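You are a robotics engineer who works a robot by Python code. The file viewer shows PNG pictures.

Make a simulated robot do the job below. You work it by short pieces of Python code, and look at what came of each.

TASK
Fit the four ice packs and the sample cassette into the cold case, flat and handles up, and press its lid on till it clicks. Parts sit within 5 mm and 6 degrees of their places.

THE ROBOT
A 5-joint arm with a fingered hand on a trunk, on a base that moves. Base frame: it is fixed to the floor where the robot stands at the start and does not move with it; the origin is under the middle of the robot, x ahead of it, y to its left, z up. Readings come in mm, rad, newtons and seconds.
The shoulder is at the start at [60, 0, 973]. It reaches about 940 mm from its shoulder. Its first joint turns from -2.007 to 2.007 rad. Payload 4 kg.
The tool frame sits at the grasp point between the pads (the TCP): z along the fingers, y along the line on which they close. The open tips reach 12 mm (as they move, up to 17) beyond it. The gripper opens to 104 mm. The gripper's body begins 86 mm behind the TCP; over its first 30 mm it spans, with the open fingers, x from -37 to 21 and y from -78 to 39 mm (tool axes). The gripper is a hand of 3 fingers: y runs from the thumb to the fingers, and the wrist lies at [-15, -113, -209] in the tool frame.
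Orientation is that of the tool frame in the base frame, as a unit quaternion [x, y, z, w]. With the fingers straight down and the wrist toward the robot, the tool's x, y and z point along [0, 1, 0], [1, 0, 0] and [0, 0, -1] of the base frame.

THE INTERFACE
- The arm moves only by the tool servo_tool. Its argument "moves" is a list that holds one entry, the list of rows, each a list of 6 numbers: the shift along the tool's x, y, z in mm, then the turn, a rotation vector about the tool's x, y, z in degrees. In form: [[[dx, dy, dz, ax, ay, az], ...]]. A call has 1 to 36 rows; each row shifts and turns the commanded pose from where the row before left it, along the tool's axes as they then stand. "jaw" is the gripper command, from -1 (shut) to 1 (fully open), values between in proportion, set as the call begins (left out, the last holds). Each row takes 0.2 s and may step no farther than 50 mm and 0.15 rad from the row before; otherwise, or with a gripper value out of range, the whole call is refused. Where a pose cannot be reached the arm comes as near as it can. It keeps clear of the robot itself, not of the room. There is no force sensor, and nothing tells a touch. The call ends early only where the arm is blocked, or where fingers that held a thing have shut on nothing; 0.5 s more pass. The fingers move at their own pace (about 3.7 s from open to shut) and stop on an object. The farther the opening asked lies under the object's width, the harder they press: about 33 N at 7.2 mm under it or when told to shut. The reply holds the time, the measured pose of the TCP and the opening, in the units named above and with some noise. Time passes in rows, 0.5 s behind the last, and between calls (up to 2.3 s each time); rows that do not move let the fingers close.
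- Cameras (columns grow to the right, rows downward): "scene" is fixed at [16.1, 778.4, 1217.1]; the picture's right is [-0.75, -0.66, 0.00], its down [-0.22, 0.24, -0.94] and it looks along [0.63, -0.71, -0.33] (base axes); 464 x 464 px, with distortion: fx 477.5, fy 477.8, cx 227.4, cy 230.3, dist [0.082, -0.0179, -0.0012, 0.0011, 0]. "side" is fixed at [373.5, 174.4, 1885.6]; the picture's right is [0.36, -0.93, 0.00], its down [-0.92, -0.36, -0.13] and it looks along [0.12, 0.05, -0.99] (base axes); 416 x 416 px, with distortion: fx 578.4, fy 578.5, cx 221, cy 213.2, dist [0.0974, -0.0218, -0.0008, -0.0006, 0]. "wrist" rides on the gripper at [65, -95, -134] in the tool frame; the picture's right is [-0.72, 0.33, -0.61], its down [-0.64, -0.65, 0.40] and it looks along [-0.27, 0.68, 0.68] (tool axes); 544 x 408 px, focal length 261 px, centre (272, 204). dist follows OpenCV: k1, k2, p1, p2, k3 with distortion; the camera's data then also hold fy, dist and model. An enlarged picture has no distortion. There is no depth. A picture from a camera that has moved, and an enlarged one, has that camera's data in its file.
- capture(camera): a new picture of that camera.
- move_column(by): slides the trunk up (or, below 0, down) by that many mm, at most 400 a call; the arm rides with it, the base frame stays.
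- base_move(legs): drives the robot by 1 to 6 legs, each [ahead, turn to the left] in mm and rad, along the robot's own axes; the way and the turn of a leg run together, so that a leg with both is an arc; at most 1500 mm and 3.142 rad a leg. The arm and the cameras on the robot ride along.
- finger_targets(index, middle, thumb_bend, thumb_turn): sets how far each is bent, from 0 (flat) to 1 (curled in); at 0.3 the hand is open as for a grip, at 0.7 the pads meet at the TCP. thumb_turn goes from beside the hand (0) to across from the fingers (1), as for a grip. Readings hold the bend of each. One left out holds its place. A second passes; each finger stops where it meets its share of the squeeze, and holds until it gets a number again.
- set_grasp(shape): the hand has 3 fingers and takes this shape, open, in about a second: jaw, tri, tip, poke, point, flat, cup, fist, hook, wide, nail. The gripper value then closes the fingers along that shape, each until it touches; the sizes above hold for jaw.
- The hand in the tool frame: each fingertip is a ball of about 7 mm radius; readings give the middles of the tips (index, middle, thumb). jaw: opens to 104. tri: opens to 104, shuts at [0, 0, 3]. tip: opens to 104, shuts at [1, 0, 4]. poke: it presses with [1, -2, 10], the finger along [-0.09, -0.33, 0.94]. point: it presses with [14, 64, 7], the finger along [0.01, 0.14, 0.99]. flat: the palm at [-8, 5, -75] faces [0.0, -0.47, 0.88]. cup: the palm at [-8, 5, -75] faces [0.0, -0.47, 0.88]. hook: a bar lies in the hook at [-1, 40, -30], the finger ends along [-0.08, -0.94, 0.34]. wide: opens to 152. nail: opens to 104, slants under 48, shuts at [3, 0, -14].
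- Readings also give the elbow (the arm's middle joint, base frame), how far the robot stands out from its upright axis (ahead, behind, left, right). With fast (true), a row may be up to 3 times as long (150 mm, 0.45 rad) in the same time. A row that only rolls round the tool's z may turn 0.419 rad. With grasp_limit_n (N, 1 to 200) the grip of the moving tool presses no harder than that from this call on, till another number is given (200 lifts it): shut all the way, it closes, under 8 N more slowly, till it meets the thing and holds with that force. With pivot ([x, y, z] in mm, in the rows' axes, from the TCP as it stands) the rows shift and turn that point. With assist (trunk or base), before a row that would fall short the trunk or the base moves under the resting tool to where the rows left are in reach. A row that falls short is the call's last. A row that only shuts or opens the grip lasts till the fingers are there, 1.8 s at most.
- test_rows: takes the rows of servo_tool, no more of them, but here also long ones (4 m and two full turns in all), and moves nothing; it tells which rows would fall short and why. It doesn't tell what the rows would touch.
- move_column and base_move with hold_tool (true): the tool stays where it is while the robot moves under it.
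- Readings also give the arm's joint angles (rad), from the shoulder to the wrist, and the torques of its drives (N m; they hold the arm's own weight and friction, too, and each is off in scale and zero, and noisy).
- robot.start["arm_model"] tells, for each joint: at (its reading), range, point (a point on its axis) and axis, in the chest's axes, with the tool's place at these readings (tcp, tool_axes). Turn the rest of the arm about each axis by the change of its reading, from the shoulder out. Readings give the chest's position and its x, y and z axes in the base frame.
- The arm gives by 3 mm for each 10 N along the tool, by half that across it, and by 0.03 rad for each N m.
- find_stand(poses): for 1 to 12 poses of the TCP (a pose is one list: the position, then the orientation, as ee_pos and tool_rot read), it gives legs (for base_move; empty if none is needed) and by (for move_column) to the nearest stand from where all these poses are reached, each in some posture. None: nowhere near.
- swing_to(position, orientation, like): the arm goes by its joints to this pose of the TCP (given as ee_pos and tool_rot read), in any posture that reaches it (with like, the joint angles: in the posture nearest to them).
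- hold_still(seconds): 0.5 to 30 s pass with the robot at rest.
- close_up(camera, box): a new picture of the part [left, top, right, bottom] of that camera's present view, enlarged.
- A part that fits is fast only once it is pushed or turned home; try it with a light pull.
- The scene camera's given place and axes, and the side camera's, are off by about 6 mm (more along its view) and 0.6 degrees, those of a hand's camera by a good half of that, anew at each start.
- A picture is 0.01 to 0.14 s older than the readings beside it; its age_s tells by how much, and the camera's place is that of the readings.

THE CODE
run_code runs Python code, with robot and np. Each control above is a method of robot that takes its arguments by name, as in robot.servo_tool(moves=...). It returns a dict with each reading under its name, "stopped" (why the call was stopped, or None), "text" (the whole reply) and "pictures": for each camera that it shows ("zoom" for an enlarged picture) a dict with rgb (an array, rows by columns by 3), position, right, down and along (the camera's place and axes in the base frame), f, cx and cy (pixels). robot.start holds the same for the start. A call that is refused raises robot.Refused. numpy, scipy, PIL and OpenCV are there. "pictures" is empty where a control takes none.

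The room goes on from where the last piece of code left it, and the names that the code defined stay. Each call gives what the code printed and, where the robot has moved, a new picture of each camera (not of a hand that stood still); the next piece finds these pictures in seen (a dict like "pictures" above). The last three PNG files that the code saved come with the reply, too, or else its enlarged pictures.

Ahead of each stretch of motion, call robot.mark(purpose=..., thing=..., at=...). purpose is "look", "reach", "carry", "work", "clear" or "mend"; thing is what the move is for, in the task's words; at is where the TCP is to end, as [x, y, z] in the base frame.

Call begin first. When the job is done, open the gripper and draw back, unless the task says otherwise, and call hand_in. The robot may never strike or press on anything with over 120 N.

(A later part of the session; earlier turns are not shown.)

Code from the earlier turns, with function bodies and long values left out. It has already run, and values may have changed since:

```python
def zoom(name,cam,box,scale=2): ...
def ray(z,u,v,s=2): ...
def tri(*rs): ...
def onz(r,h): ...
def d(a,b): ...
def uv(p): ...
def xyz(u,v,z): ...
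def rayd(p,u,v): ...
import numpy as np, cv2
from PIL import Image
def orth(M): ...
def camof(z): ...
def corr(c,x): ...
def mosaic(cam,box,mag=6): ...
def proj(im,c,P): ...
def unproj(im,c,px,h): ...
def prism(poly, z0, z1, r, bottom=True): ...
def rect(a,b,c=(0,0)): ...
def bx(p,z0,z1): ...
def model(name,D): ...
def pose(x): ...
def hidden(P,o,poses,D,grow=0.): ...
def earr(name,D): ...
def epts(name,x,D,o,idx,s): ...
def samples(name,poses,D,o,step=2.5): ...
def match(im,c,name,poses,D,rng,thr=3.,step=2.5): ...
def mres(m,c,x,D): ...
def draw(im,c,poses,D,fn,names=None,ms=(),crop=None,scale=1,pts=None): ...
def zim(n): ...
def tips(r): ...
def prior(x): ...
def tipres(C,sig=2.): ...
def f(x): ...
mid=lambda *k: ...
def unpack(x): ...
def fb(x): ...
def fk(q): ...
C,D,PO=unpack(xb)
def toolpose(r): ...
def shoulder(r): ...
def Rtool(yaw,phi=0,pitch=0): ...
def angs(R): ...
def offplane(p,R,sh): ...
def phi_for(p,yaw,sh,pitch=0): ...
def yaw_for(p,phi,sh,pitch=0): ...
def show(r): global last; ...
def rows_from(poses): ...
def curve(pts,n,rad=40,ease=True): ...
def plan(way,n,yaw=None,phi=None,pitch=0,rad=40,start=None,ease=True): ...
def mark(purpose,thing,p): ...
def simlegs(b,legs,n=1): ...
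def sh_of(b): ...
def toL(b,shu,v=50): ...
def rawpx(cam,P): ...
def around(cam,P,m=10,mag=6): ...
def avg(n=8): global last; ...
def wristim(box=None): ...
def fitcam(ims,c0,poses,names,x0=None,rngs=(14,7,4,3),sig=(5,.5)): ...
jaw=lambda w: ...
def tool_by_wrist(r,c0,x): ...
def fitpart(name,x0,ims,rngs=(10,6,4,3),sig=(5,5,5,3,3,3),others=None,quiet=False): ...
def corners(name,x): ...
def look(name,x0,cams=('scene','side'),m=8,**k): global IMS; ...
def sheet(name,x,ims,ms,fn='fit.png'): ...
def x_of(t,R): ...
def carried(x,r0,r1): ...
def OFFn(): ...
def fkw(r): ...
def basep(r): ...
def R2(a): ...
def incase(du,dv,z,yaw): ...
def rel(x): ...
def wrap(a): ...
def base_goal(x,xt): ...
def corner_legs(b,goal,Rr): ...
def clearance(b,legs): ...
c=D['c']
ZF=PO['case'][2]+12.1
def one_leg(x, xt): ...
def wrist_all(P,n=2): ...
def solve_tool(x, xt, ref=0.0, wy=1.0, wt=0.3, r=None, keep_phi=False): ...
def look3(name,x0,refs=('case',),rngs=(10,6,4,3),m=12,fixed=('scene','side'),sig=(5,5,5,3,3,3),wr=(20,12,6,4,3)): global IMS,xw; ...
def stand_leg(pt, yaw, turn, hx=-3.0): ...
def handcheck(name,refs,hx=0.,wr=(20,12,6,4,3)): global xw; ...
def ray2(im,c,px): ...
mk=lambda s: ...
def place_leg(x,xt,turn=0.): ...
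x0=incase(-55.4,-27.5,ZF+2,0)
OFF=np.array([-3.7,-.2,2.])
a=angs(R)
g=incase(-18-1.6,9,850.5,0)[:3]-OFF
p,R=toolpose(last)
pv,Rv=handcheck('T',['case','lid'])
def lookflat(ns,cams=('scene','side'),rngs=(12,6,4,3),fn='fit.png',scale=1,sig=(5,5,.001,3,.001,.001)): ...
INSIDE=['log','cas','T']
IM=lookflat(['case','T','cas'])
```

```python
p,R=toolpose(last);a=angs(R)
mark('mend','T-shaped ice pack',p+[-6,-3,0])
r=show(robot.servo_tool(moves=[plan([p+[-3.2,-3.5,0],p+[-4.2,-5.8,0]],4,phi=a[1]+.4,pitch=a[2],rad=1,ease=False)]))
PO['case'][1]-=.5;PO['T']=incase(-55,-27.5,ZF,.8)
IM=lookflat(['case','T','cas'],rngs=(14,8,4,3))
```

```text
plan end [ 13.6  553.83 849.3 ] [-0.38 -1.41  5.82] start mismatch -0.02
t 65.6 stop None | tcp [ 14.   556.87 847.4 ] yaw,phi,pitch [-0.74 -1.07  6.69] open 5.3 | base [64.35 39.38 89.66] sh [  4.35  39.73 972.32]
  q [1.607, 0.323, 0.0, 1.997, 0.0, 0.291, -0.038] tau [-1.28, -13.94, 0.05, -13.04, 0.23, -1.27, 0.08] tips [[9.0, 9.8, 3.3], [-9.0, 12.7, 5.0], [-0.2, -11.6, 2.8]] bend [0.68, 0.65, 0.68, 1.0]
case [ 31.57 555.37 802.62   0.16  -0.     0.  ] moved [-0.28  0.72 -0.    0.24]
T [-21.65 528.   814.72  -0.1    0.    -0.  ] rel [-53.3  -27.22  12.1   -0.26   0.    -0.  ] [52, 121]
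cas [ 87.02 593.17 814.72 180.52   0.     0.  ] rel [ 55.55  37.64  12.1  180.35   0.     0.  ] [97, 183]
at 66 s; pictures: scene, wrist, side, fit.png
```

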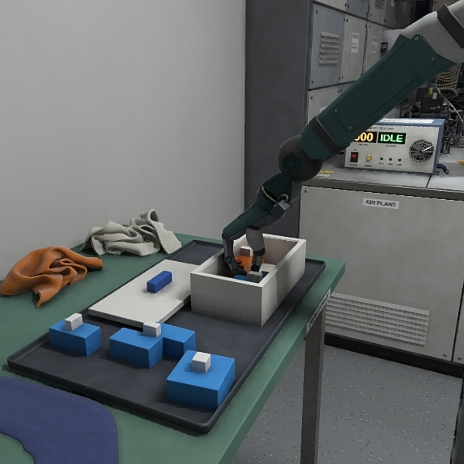

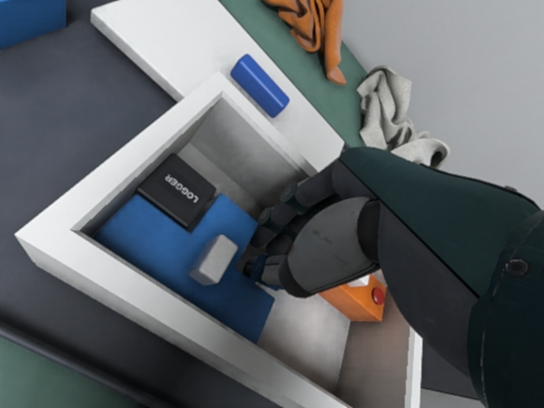

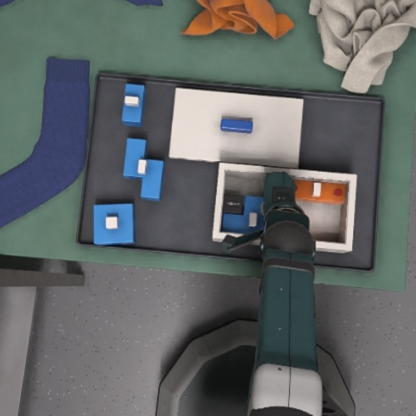

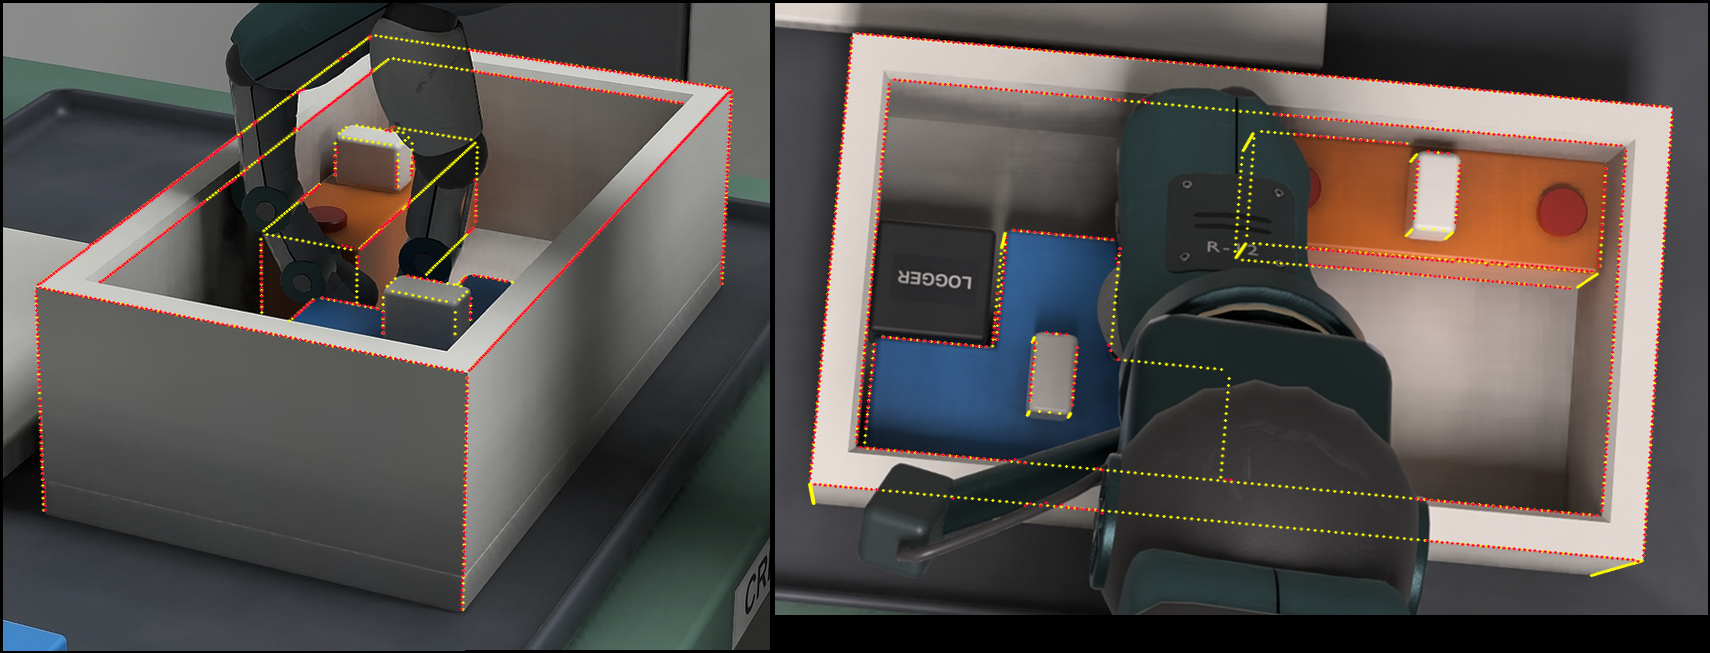

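```python
p,R=toolpose(last);a=angs(R)
mark('mend','T-shaped ice pack',p+[-3,-.5,0])
r=show(robot.servo_tool(moves=[plan([p+[-3,-.5,0]],3,phi=a[1],pitch=a[2]-4,ease=False)]))
PO['T']=incase(-55,-27.8,ZF,0)
IM=lookflat(['case','T','cas'],rngs=(12,8,4,3))
```

```text
plan end [ 11.   556.37 847.4 ] [-0.76 -1.07  2.69] start mismatch -0.16
t 66.7 stop None | tcp [  9.57 558.13 850.1 ] yaw,phi,pitch [ 0.16 -1.52  3.16] open 10.1 | base [63.98 41.36 89.67] sh [  3.98  41.7  971.31]
  q [1.6, 0.298, 0.0, 2.049, 0.0, 0.201, -0.047] tau [-0.62, -14.93, 0.09, -10.09, 0.22, -0.54, 0.11] tips [[7.7, 10.1, 4.6], [-9.1, 12.2, 3.4], [-0.6, -11.4, 2.0]] bend [0.68, 0.66, 0.65, 1.0]
case [ 31.51 555.06 802.62   0.14   0.     0.  ] moved [-0.07 -0.31 -0.   -0.02]
T [-23.47 527.15 814.72   1.09   0.    -0.  ] rel [-55.05 -27.77  12.1    0.95   0.    -0.  ] [52, 107]
cas [ 86.97 592.85 814.72 180.48   0.     0.  ] rel [ 55.55  37.65  12.1  180.34   0.     0.  ] [93, 193]
at 67 s; pictures: scene, wrist, side, fit.png
```

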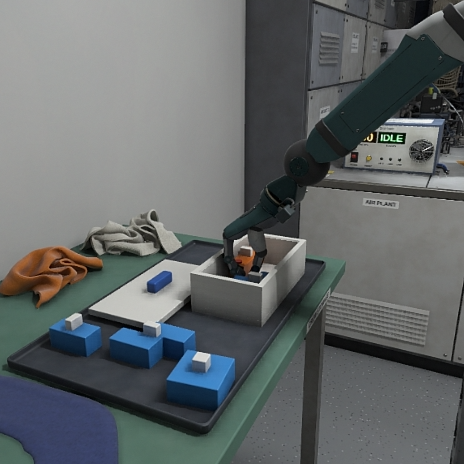

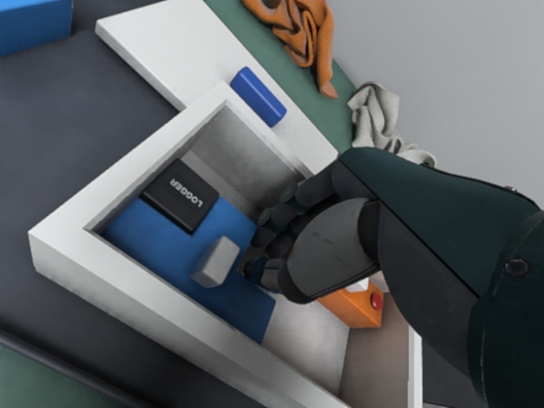

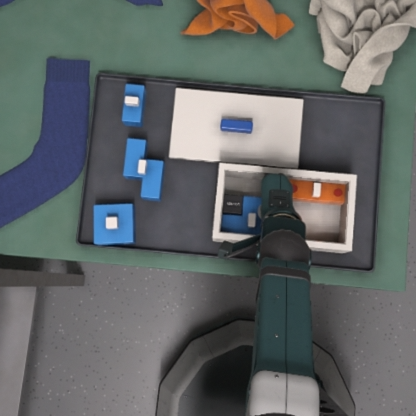

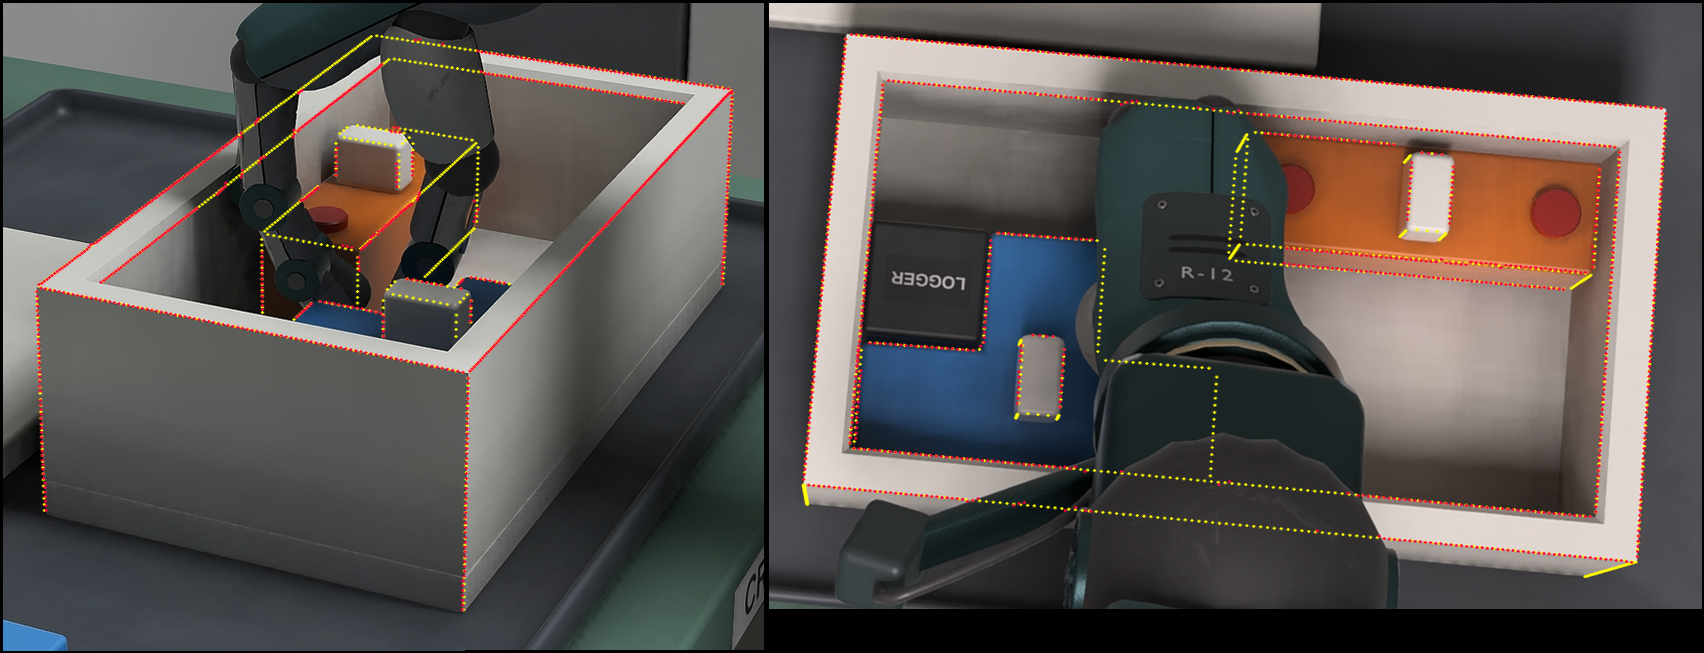

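```python
p,R=toolpose(last);a=angs(R)
mark('clear','T-shaped ice pack',p+[-45,-40,66])
r=show(robot.servo_tool(moves=[plan([p+[2.5,.5,3],p+[2.5,0,56],p+[-45,-40,66]],8,phi=0,pitch=0,rad=16)]))
OFF=np.array([-4.3,.5,2.])
legs=stand_leg(PO['O'][:3],7.58+.3,0,-1.6);print(legs);clearance(basep(last),legs)
mark('reach','square ice pack',PO['O'][:3]-OFF+[0,0,50])
r=show(robot.base_move(legs=legs))
g=PO['O'][:3]+Rtool(7.58)@[1.6,-1.2,0];g[2]=877
r=show(robot.servo_tool(moves=[plan([g-OFF+[0,0,25],g-OFF],7,yaw=7.9,rad=20)],jaw=jaw(36)))
xw=np.array([-6,-2.5,5.5,0,-.2,-.4])
pv,Rv=handcheck('O',['S','dom'])
```

```text
plan end [-35.43 518.13 916.1 ] [ 2.92  0.   -0.  ] start mismatch -0.09
t 68.9 stop None | tcp [-35.37 515.72 912.9 ] yaw,phi,pitch [ 2.81  0.2  -0.28] open 5.3 | base [63.83 41.19 89.67] sh [  3.83  41.54 971.3 ]
  q [1.511, 0.063, 0.0, 2.162, 0.0, 0.267, 0.005] tau [0.1, -10.69, -0.04, -10.51, 0.21, -0.6, 0.16] tips [[8.7, 10.3, 4.5], [-8.9, 9.9, 4.1], [-0.9, -10.5, 2.7]] bend [0.68, 0.68, 0.68, 1.0]
[[195.17444440851727, 0.0]]
table 387.0 wall 1001.0 umin -131.0 vmin 41.0 end [-131.34   42.32   89.67]
t 70.7 stop None | tcp [-232.55  518.13  912.7 ] yaw,phi,pitch [ 2.65  0.13 -0.19] open 5.3 | base [-134.32   41.69   89.48] sh [-194.31   42.24  973.68]
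  q [1.511, 0.063, 0.0, 2.161, 0.0, 0.267, 0.005] tau [0.57, -10.43, 0.16, -10.5, 0.25, -0.59, 0.1] tips [[8.7, 10.3, 4.5], [-8.9, 9.9, 4.1], [-0.9, -10.5, 2.7]] bend [0.68, 0.68, 0.68, 1.0]
plan end [-269.61  497.93  875.  ] [ 7.9  -0.27 -0.  ] start mismatch -0.06
t 72.5 stop None | tcp [-269.25  499.89  875.8 ] yaw,phi,pitch [ 7.61  0.03 -0.25] open 34.8 | base [-133.78   41.75   89.49] sh [-193.78   42.28  973.7 ]
  q [1.429, 0.096, 0.0, 2.253, 0.0, 0.141, -0.002] tau [0.66, -10.22, 0.09, -9.8, 0.18, -0.63, 0.09] tips [[9.7, 24.9, 3.1], [-8.4, 24.9, 4.4], [-0.1, -25.7, 3.4]] bend [0.56, 0.56, 0.57, 1.0]
cam fit [-6.38 -3.74  5.64 -0.13 -0.13 -0.37] med 0.13096215458985053 319
tool by wrist [-273.71  499.14  877.55] [ 7.38 -0.25 -0.18] OFF [-4.46 -0.75  1.75] handle foot in tool [-1.13  0.39 41.49]
at 72 s; pictures: scene, wrist, side, fit.png
```

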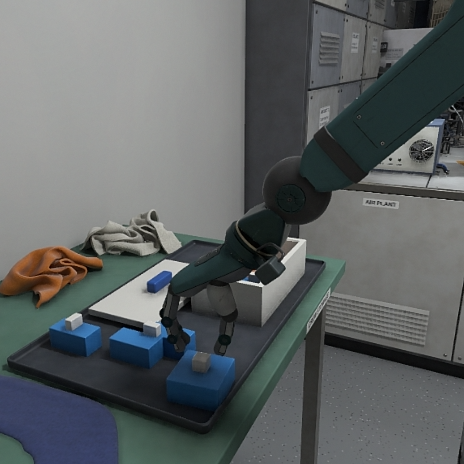

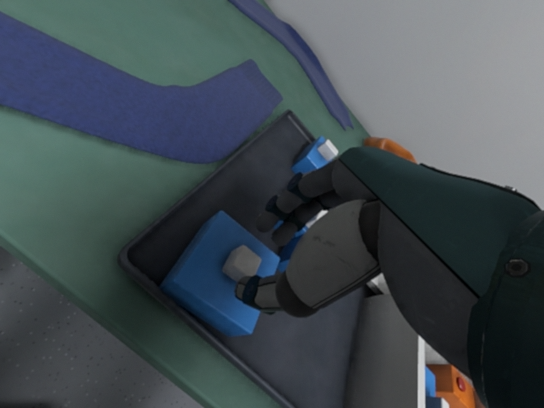

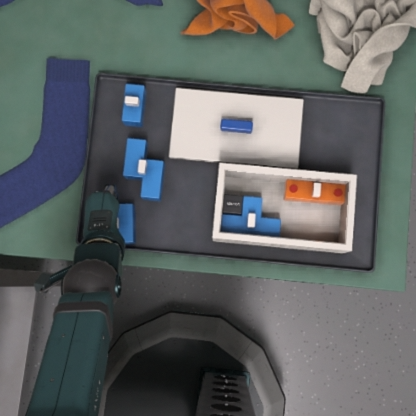

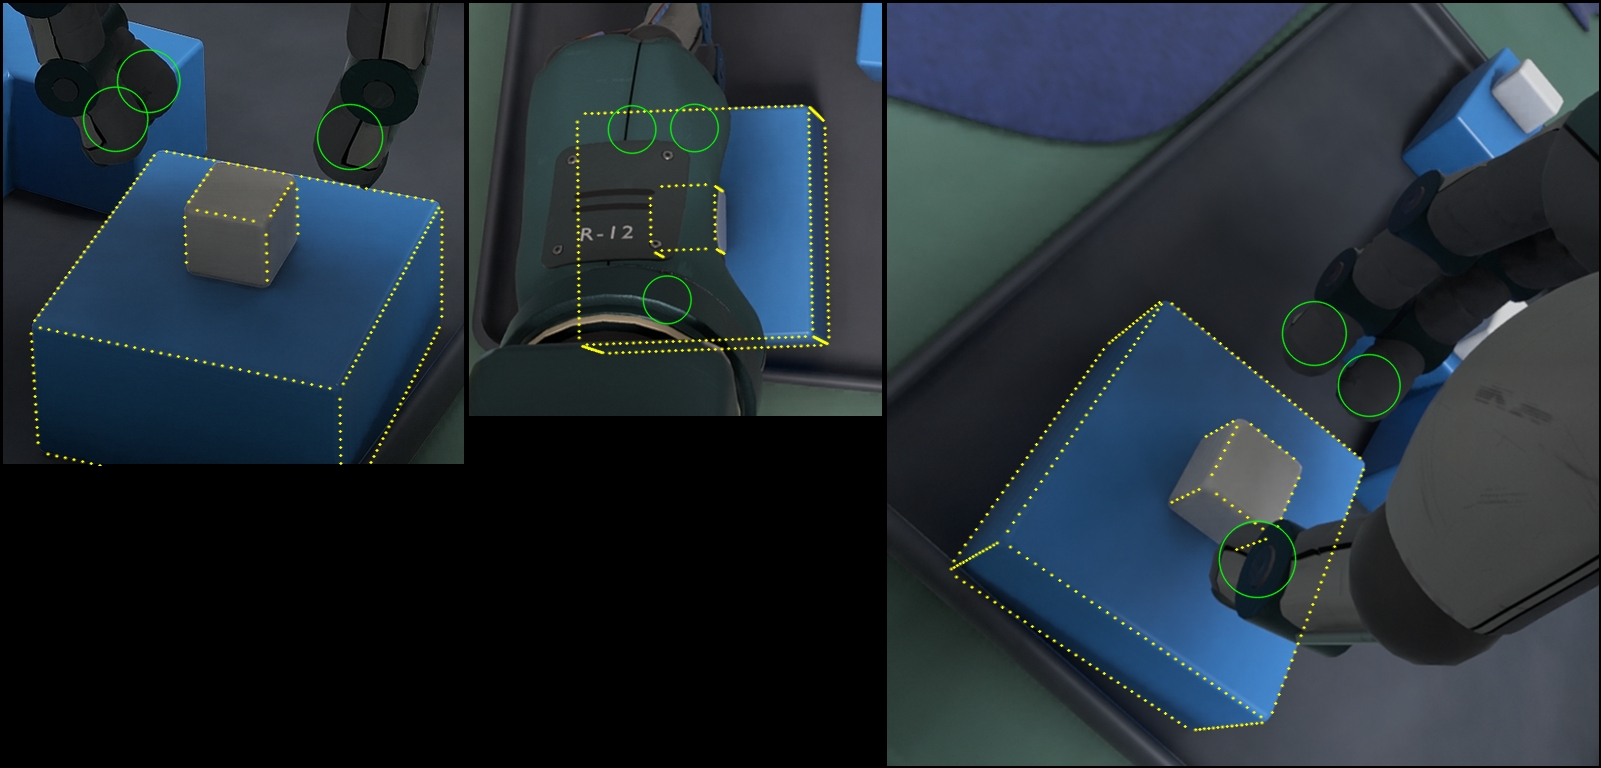

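```python
p,R=toolpose(last);a=angs(R);g=p+Rtool(7.58)@[.5,-.2,23.5]
mark('reach','square ice pack',g)
r=show(robot.servo_tool(moves=[plan([g],4,phi=a[1],pitch=4)]))
r=show(robot.servo_tool(moves=[[[0]*6]],jaw=-1,grasp_limit_n=15));rg=last
assert 14<r['opening']<22
p,R=toolpose(last)
xt=incase(2*c+1,-c/2-1,ZF,0)
mark('carry','square ice pack',xt[:3]+[0,0,50])
r=show(robot.servo_tool(moves=[plan([p+[0,0,60],p+[35,30,96]],8,phi=angs(R)[1],pitch=angs(R)[2],rad=25)]))
xp=carried(PO['O'],rg,last);print(xp)
xl=look3('O',xp,refs=('S','dom'),sig=(5,5,5,3,1,1),rngs=(16,10,6,4,3));rl=last
IM=lookflat(['case','T','cas'],fn='m1.png')
```

```text
plan end [-269.72  499.62  852.3 ] [7.51 0.03 4.  ] start mismatch -0.15
t 73.5 stop None | tcp [-269.98  497.7   852.5 ] yaw,phi,pitch [ 8.11 -0.3   4.04] open 34.9 | base [-133.81   41.65   89.49] sh [-193.8    42.18  973.7 ]
  q [1.429, 0.164, 0.0, 2.22, 0.0, 0.183, -0.009] tau [0.34, -11.35, -0.04, -8.6, 0.22, -0.37, 0.12] tips [[9.7, 24.9, 3.1], [-8.4, 24.9, 4.4], [-0.1, -25.7, 3.4]] bend [0.56, 0.56, 0.57, 1.0]
t 75.1 stop None | tcp [-269.42  498.58  852.  ] yaw,phi,pitch [ 7.95 -0.31  4.04] open 16.6 | base [-133.75   41.84   89.49] sh [-193.75   42.38  973.7 ]
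  q [1.429, 0.164, 0.0, 2.22, 0.0, 0.18, -0.009] tau [0.23, -11.59, 0.12, -8.5, 0.26, -0.32, 0.08] tips [[7.3, 14.3, 3.6], [-9.1, 14.5, 3.3], [0.5, -14.9, 3.5]] bend [0.64, 0.64, 0.64, 1.0]
plan end [-234.42  528.58  948.  ] [ 3.5  -0.31  4.04] start mismatch 0.09
t 77.1 stop None | tcp [-233.9   527.98  948.3 ] yaw,phi,pitch [ 3.25 -0.16  4.39] open 14.8 | base [-133.85   41.87   89.49] sh [-193.85   42.4   973.7 ]
  q [1.508, 0.075, 0.0, 2.009, 0.0, 0.489, -0.005] tau [0.83, -12.3, -0.1, -11.87, 0.22, -0.68, 0.09] tips [[7.3, 14.3, 3.6], [-9.1, 14.9, 3.4], [-0.5, -15.4, 3.4]] bend [0.64, 0.64, 0.64, 1.0]
[-237.02  528.81  898.91    2.87   -0.35    0.12]
cam fit [-7.92 -3.39  5.96 -0.23 -0.44 -0.27] med 0.09483866791522373 280
fit O [-237.41  528.21  900.33    3.66   -1.5     0.39] sd [0.03 0.04 0.05 0.06 0.09 0.1 ] med 0.26 [217, 115, 212]
rel [-268.99  -26.18   97.71    3.51   -1.5     0.39] top [-268.75  -25.3 ]
case [ 31.56 555.04 802.62   0.14   0.     0.  ] moved [ 0.05 -0.02 -0.   -0.  ]
T [-24.07 526.79 814.72   0.5    0.    -0.  ] rel [-55.69 -28.11  12.1    0.35   0.    -0.  ] [44, 167]
cas [ 87.02 592.99 814.72 180.29   0.    -0.  ] rel [ 55.56  37.82  12.1  180.14   0.    -0.  ] [192, 207]
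at 77 s; pictures: scene, wrist, side, fit.png, m1.png
```

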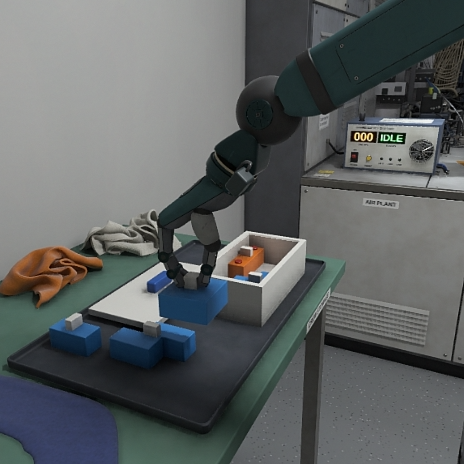

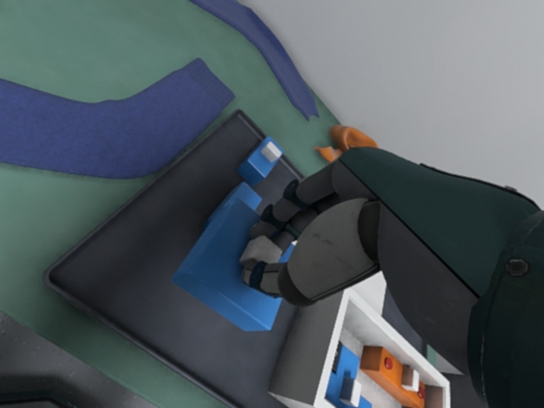

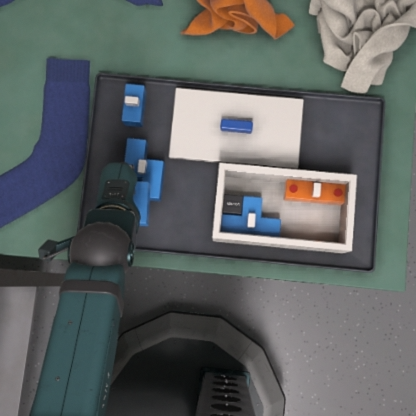

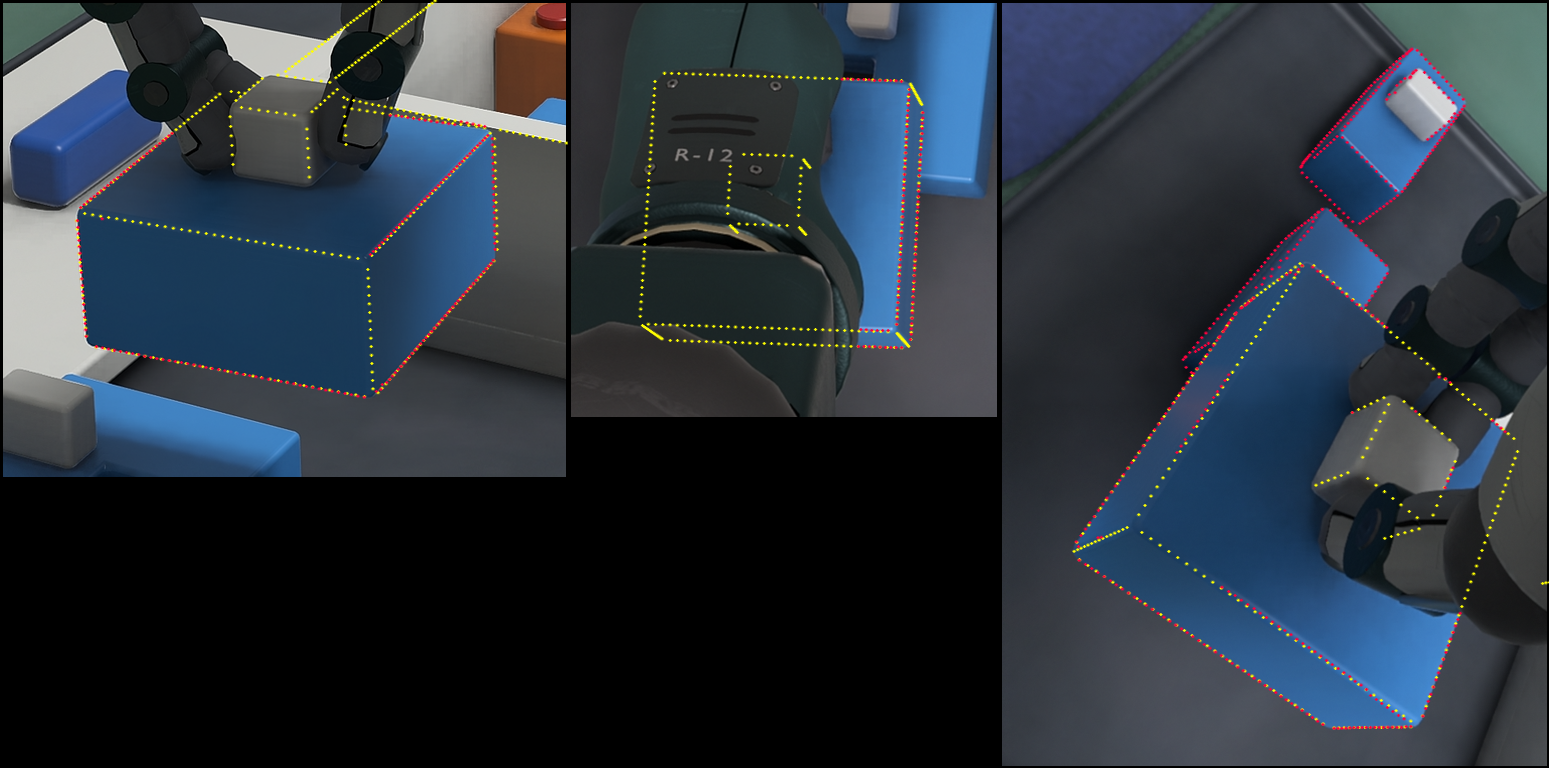

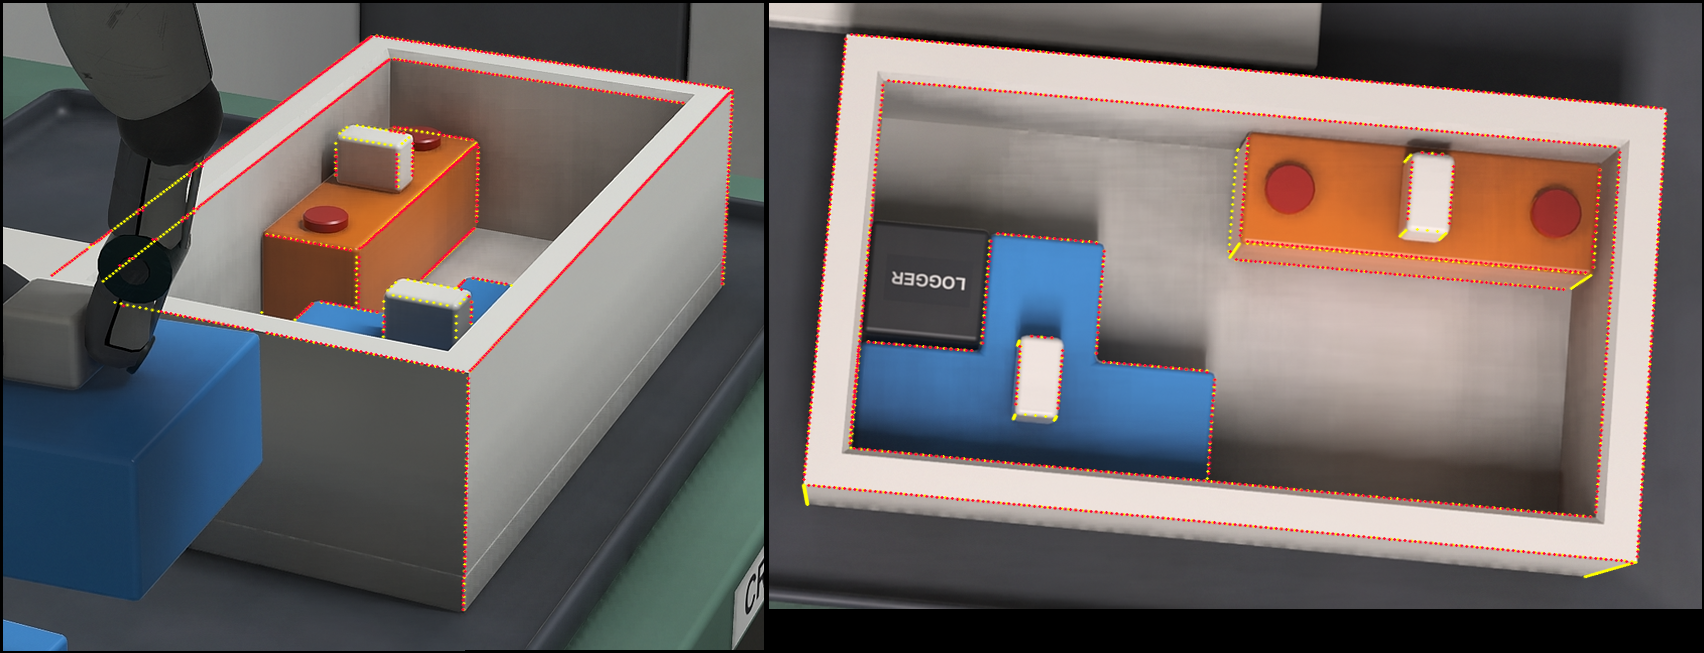

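```python
xt=incase(2*c+1,-c/2-.2,ZF,0)
legs=place_leg(xl,xt-[1.4,0,0,0,0,0]);clearance(basep(last),legs)
mark('carry','square ice pack',xt[:3]+[0,0,50])
r=show(robot.base_move(legs=legs))
x3=carried(xl,rl,last);x3[0]+=1.4;r3=last
y=solve_tool(x3,incase(2*c-2,-17.3,PO['case'][2]+D['H']+5,0),wt=.7);p=y[:3]
r=show(robot.servo_tool(moves=[plan([p+[0,0,10],p],5,phi=y[3],pitch=y[4],rad=10)]))
xw=np.array([-4.5,-3,5.5,-.1,-.2,-.4])
x4=look3('O',carried(x3,r3,last),refs=('case','lid','T'),sig=(5,5,5,3,1,1));r4=last
```

```text
leg -311.11146514551865 0.0
table 387.0 wall 1001.0 umin -134.0 vmin 39.0 end [177.25  39.11  89.49]
t 79.5 stop None | tcp [ 83.51 526.05 949.2 ] yaw,phi,pitch [ 3.57 -0.15  4.38] open 14.8 | base [185.65  39.97  89.76] sh [125.65  40.22 971.92]
  q [1.51, 0.077, 0.0, 2.011, 0.0, 0.485, -0.007] tau [0.45, -11.94, 0.04, -11.77, 0.22, -0.63, 0.13] tips [[7.3, 14.3, 3.6], [-9.1, 14.9, 3.4], [-0.5, -15.4, 3.4]] bend [0.64, 0.64, 0.64, 1.0]
solve: tool [104.68 536.54 929.93   0.47   2.93] part rel [ 70.41 -17.3   79.33   0.32  -0.02   1.11]
plan end [104.68 536.54 929.93] [-0.06  0.47  2.93] start mismatch -0.14
t 80.8 stop None | tcp [102.97 537.77 929.9 ] yaw,phi,pitch [0.05 0.59 3.03] open 14.8 | base [185.24  39.98  89.75] sh [125.24  40.24 971.9 ]
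  q [1.553, 0.115, 0.0, 2.03, 0.0, 0.403, 0.016] tau [0.54, -12.72, 0.09, -11.57, 0.27, -0.68, 0.07] tips [[8.0, 13.8, 3.8], [-9.1, 14.9, 3.4], [-0.5, -15.4, 3.4]] bend [0.64, 0.64, 0.64, 1.0]
cam fit [-5.25 -3.15  5.66 -0.24 -0.29 -0.42] med 0.12010785924253915 778
fit O [100.68 537.34 879.97   0.5   -0.04   1.39] sd [0.07 0.04 0.06 0.08 0.11 0.11] med 0.16 [280, 130, 242]
rel [ 69.08 -17.87  77.35   0.36  -0.04   1.39] top [ 69.9  -17.85]
at 81 s; pictures: scene, wrist, side, fit.png
```

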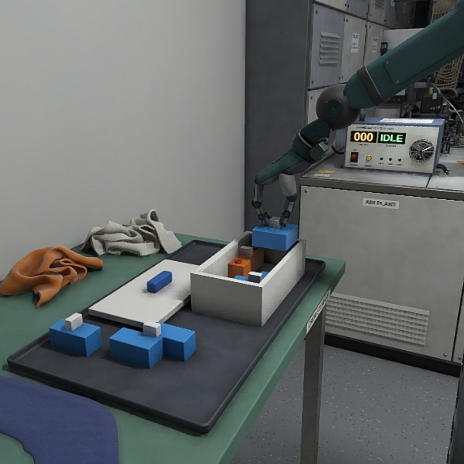

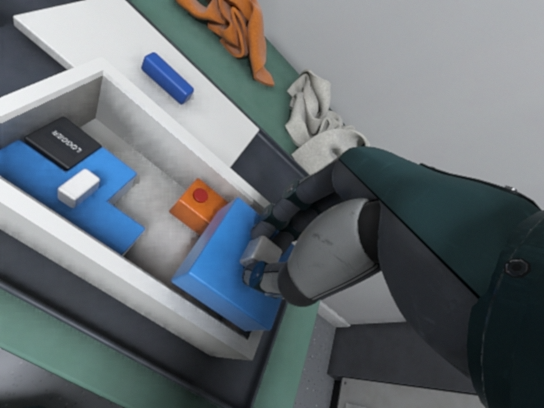

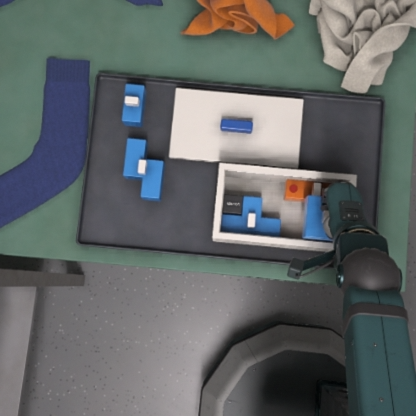

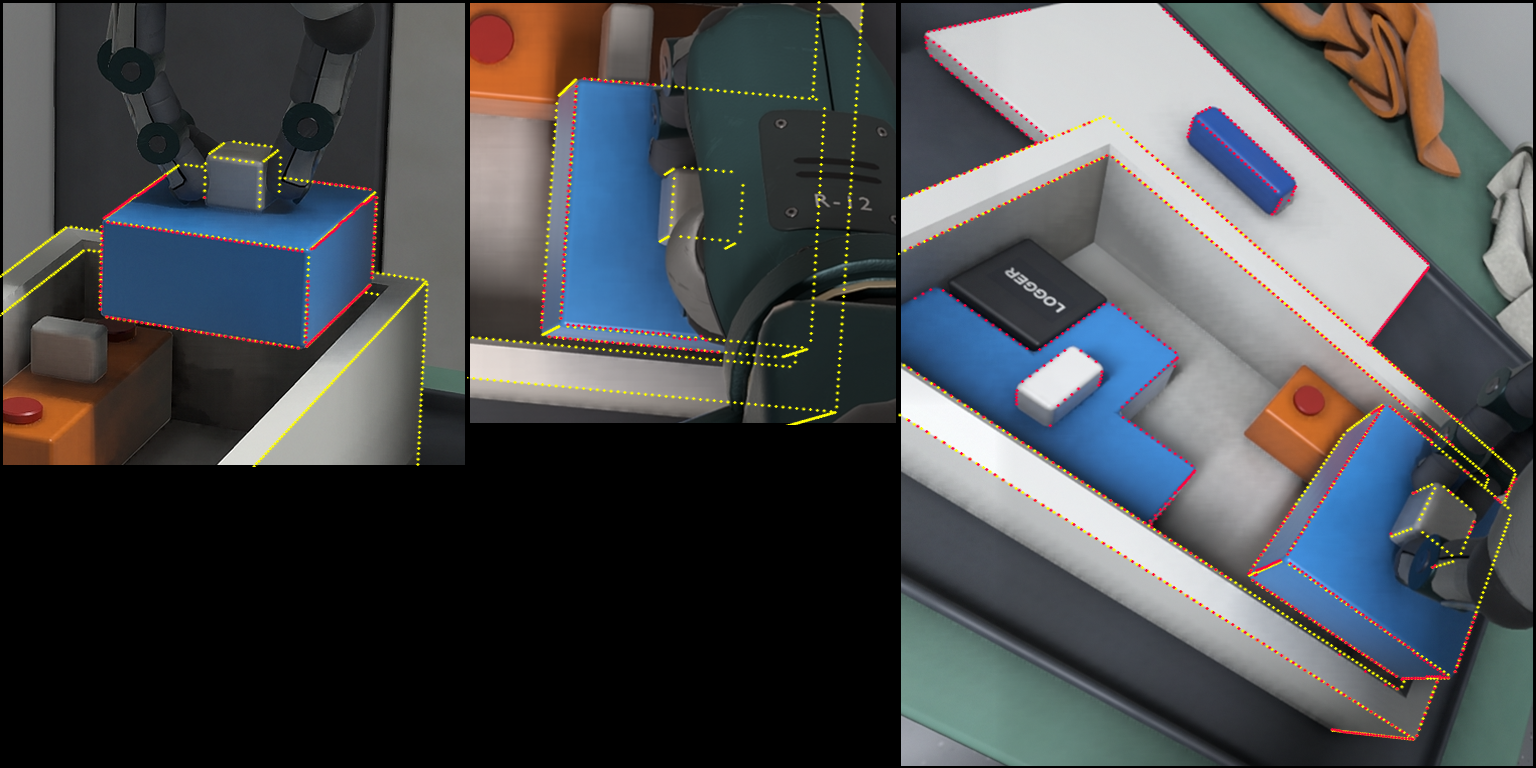

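```python
y=solve_tool(x4,incase(71.5,-17.3,ZF+4,0),wt=.6);p=y[:3];p0=toolpose(last)[0]
mark('carry','square ice pack',p+[1.5,0,-4])
r=show(robot.servo_tool(moves=[plan([np.r_[p0[0]+.5,p[1],p0[2]-12],p],8,phi=y[3],pitch=y[4],rad=4)]))
x5=look3('O',carried(x4,r4,last),refs=('case','lid','T'),sig=(5,5,5,3,1,1));r5=last
```

```text
solve: tool [105.28 538.33 868.64   0.48   3.01] part rel [ 71.5  -17.3   16.1    0.27  -0.02   1.28]
plan end [105.28 538.33 868.64] [-0.19  0.48  3.01] start mismatch -0.14
t 82.7 stop None | tcp [105.37 537.08 868.1 ] yaw,phi,pitch [-0.04  0.33  2.98] open 14.2 | base [185.31  39.86  89.75] sh [125.31  40.12 971.9 ]
  q [1.559, 0.213, 0.0, 2.103, 0.0, 0.232, 0.01] tau [0.57, -13.96, -0.1, -10.63, 0.25, -0.69, 0.09] tips [[9.1, 14.5, 4.5], [-7.8, 14.2, 4.4], [-0.5, -15.4, 3.4]] bend [0.64, 0.64, 0.64, 1.0]
cam fit [-4.09 -1.83  5.69 -0.24 -0.16 -0.43] med 0.1677522816527917 632
fit O [104.04 537.12 818.92   1.05   0.26   0.45] sd [0.21 0.28 0.28 0.35 0.35 0.39] med 0.13 [72, 59, 84]
rel [ 72.44 -18.09  16.31   0.9    0.26   0.45] top [ 72.7  -18.25]
at 83 s; pictures: scene, wrist, side, fit.png
```

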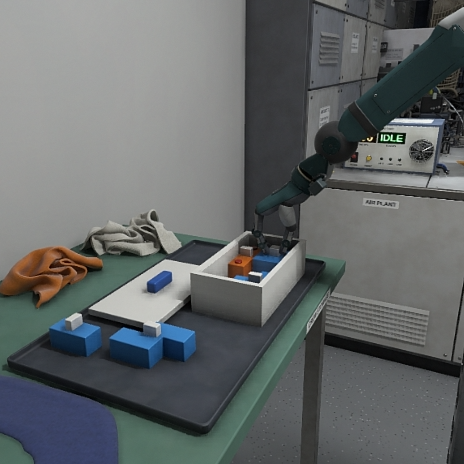

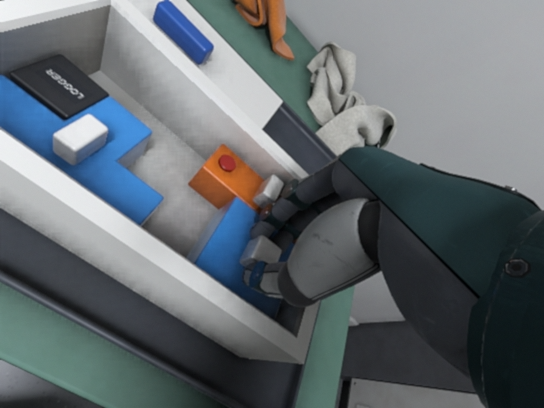

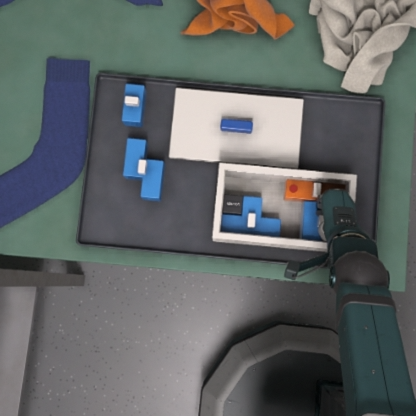

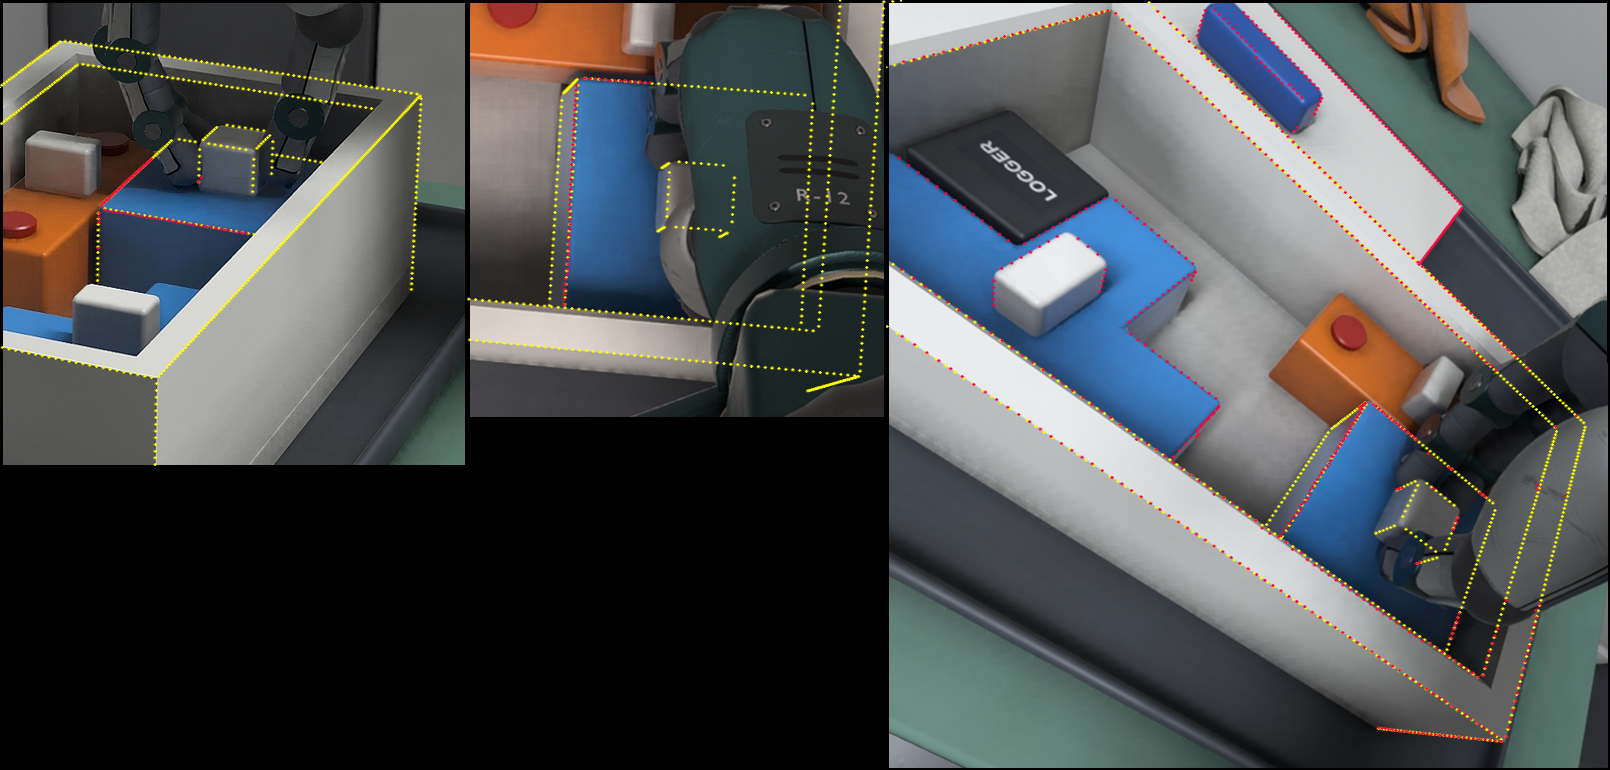

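```python
p,R=toolpose(last);a=angs(R)
mark('carry','square ice pack',p+[1,0,-4.2])
r=show(robot.servo_tool(moves=[plan([p+[1,0,-1.5],p+[1,0,-4.2]],2,phi=a[1],pitch=a[2],rad=.5,ease=False)]))
mark('clear','square ice pack',p+[-10,45,48])
r=show(robot.servo_tool(moves=[[[0]*6]],jaw=jaw(24)))
PO['O']=incase(73.3,-18.1,ZF,.5);INSIDE.append('O')
IM=lookflat(['case','O'])
```

```text
plan end [106.37 537.08 863.9 ] [-0.08  0.33  2.98] start mismatch 0.08
t 83.4 stop None | tcp [107.13 538.14 865.2 ] yaw,phi,pitch [-0.11  0.33  2.98] open 14.8 | base [185.24  39.98  89.75] sh [125.24  40.24 971.9 ]
  q [1.56, 0.22, 0.0, 2.105, 0.0, 0.222, 0.009] tau [0.36, -13.5, 0.1, -10.48, 0.22, -0.7, 0.11] tips [[8.9, 14.9, 3.7], [-7.8, 14.2, 4.4], [0.0, -15.3, 2.8]] bend [0.64, 0.64, 0.64, 1.0]
t 84.4 stop None | tcp [106.66 537.23 864.7 ] yaw,phi,pitch [-0.11  0.33  2.98] open 23.0 | base [185.31  39.86  89.75] sh [125.31  40.12 971.9 ]
  q [1.56, 0.22, 0.0, 2.105, 0.0, 0.222, 0.009] tau [0.35, -12.55, 0.02, -9.98, 0.25, -0.52, 0.1] tips [[8.9, 18.4, 3.9], [-8.3, 18.9, 4.0], [0.0, -19.8, 3.2]] bend [0.6, 0.61, 0.61, 1.0]
case [ 31.56 555.04 802.62   0.15   0.     0.  ] moved [0.01 0.   0.   0.01]
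O [104.93 537.73 814.72   0.05   0.     0.  ] rel [ 73.32 -17.5   12.1   -0.1    0.     0.  ] [69, 60]
at 84 s; pictures: scene, wrist, side, fit.png
```

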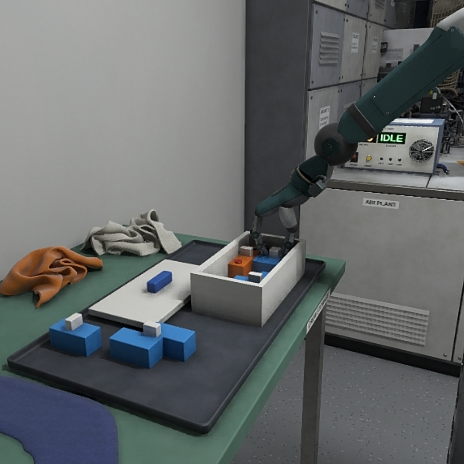

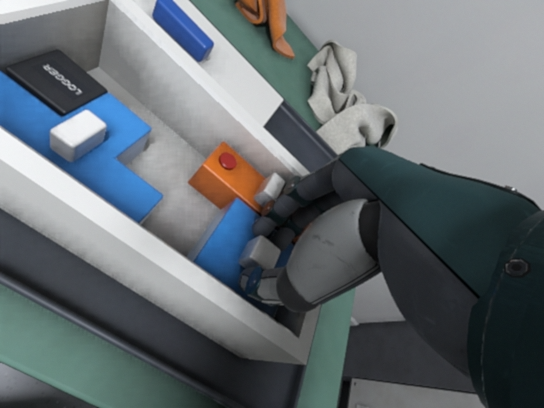

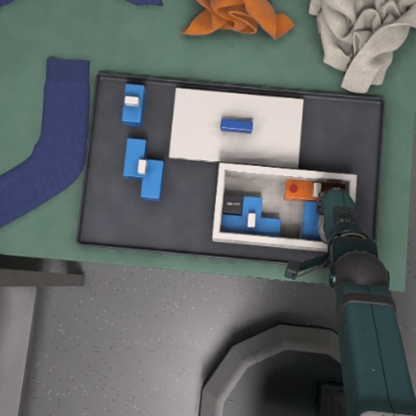

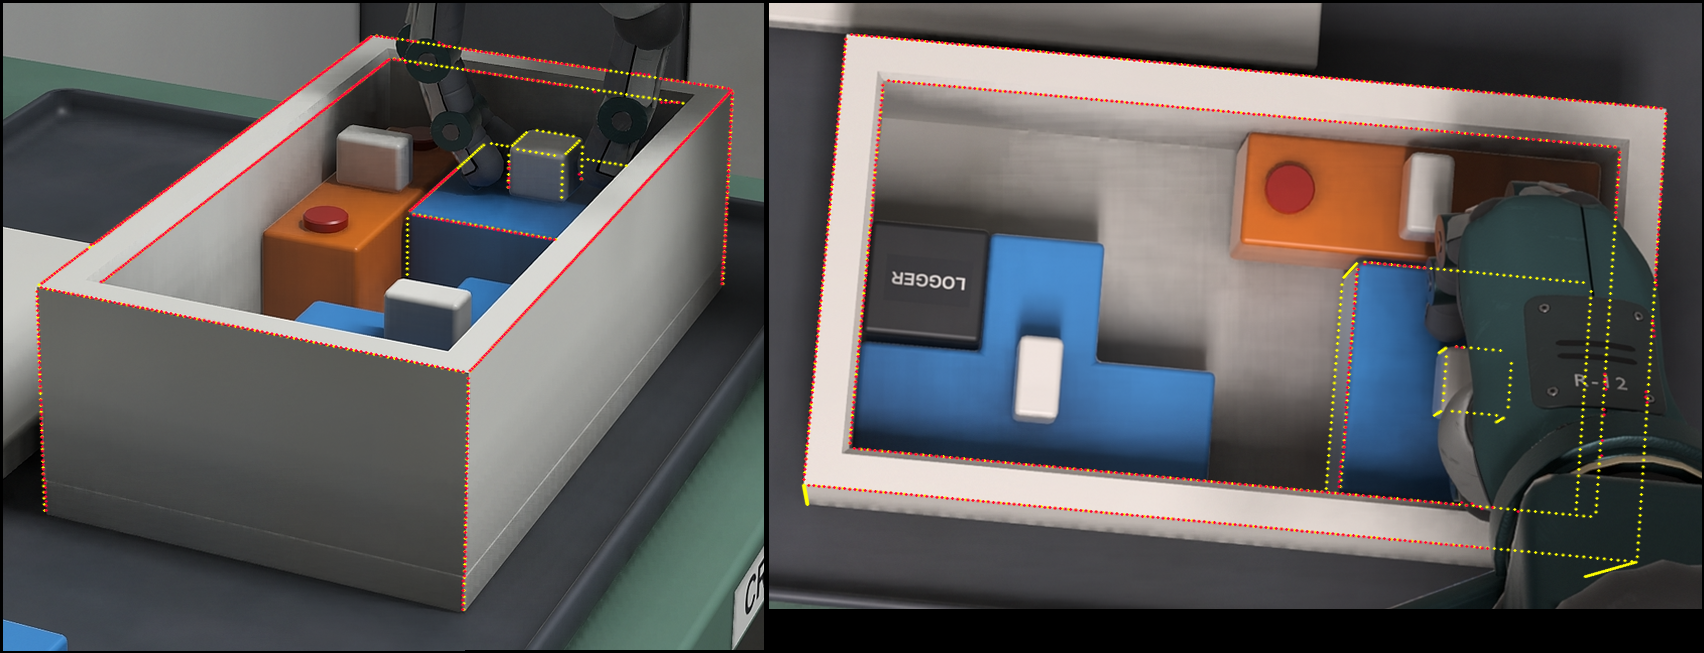

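```python
p,R=toolpose(last)
mark('clear','square ice pack',p+[0,62,52])
r=show(robot.servo_tool(moves=[plan([p+[0,0,42],p+[0,62,52]],7,phi=0,pitch=0,rad=16)]))
OFF=np.array([-4.4,0,1.9])
legs=stand_leg(PO['S'][:3],-.2+.3,0,-1.6);legs[0][0]*=.99;print(legs);clearance(basep(last),legs)
mark('reach','S-shaped ice pack',PO['S'][:3]-OFF+[0,0,50])
r=show(robot.base_move(legs=legs))
g=PO['S'][:3]+Rtool(0)@[1.6,-1.2,0];g[2]=877
r=show(robot.servo_tool(moves=[plan([g-OFF],5,yaw=.1)],jaw=jaw(38)))
xw=np.array([-6,-2.5,5.5,0,-.2,-.4])
pv,Rv=handcheck('S',['lid','dom'])
```

```text
plan end [106.66 599.23 916.7 ] [ 0.36  0.   -0.  ] start mismatch 0.01
t 86.2 stop None | tcp [106.26 597.86 914.8 ] yaw,phi,pitch [ 0.52 -0.07  0.09] open 23.0 | base [185.28  39.76  89.75] sh [125.28  40.02 971.9 ]
  q [1.562, 0.278, 0.0, 1.88, 0.0, 0.34, -0.003] tau [0.73, -14.16, 0.26, -10.98, 0.19, -0.61, 0.06] tips [[8.9, 18.4, 3.9], [-8.3, 18.9, 4.0], [0.0, -19.8, 3.2]] bend [0.6, 0.61, 0.61, 1.0]
[[333.00728912974046, 0.0]]
table 388.0 wall 1002.0 umin -148.0 vmin 40.0 end [-147.72   41.2    89.75]
t 88.4 stop None | tcp [-232.78  598.36  914.  ] yaw,phi,pitch [ 0.61 -0.09 -0.07] open 23.0 | base [-155.24   40.16   89.97] sh [-215.24   40.19  972.94]
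  q [1.562, 0.276, 0.0, 1.881, 0.0, 0.339, -0.003] tau [-0.44, -14.25, 0.21, -10.71, 0.27, -0.57, 0.12] tips [[8.9, 18.4, 3.9], [-8.3, 18.9, 4.0], [0.0, -19.8, 3.2]] bend [0.6, 0.61, 0.61, 1.0]
plan end [-227.17  605.79  875.1 ] [ 0.1  -0.29  0.  ] start mismatch -0.23
t 89.9 stop None | tcp [-227.66  606.47  875.  ] yaw,phi,pitch [ 0.36 -0.41 -0.02] open 37.1 | base [-155.43   40.22   89.98] sh [-215.43   40.24  972.9 ]
  q [1.574, 0.354, 0.0, 1.894, 0.0, 0.248, -0.012] tau [0.35, -15.7, -0.13, -10.31, 0.21, -0.58, 0.1] tips [[9.2, 26.1, 3.9], [-9.1, 26.2, 4.5], [0.4, -26.7, 3.9]] bend [0.55, 0.55, 0.55, 1.0]
cam fit [-6.08 -3.57  4.52 -0.09 -0.14 -0.37] med 0.1467169797221229 550
tool by wrist [-231.74  607.55  876.9 ] [ 0.17 -0.51 -0.04] OFF [-4.08  1.08  1.9 ] handle foot in tool [-1.4  -0.6  40.85]
at 90 s; pictures: scene, wrist, side, fit.png
```

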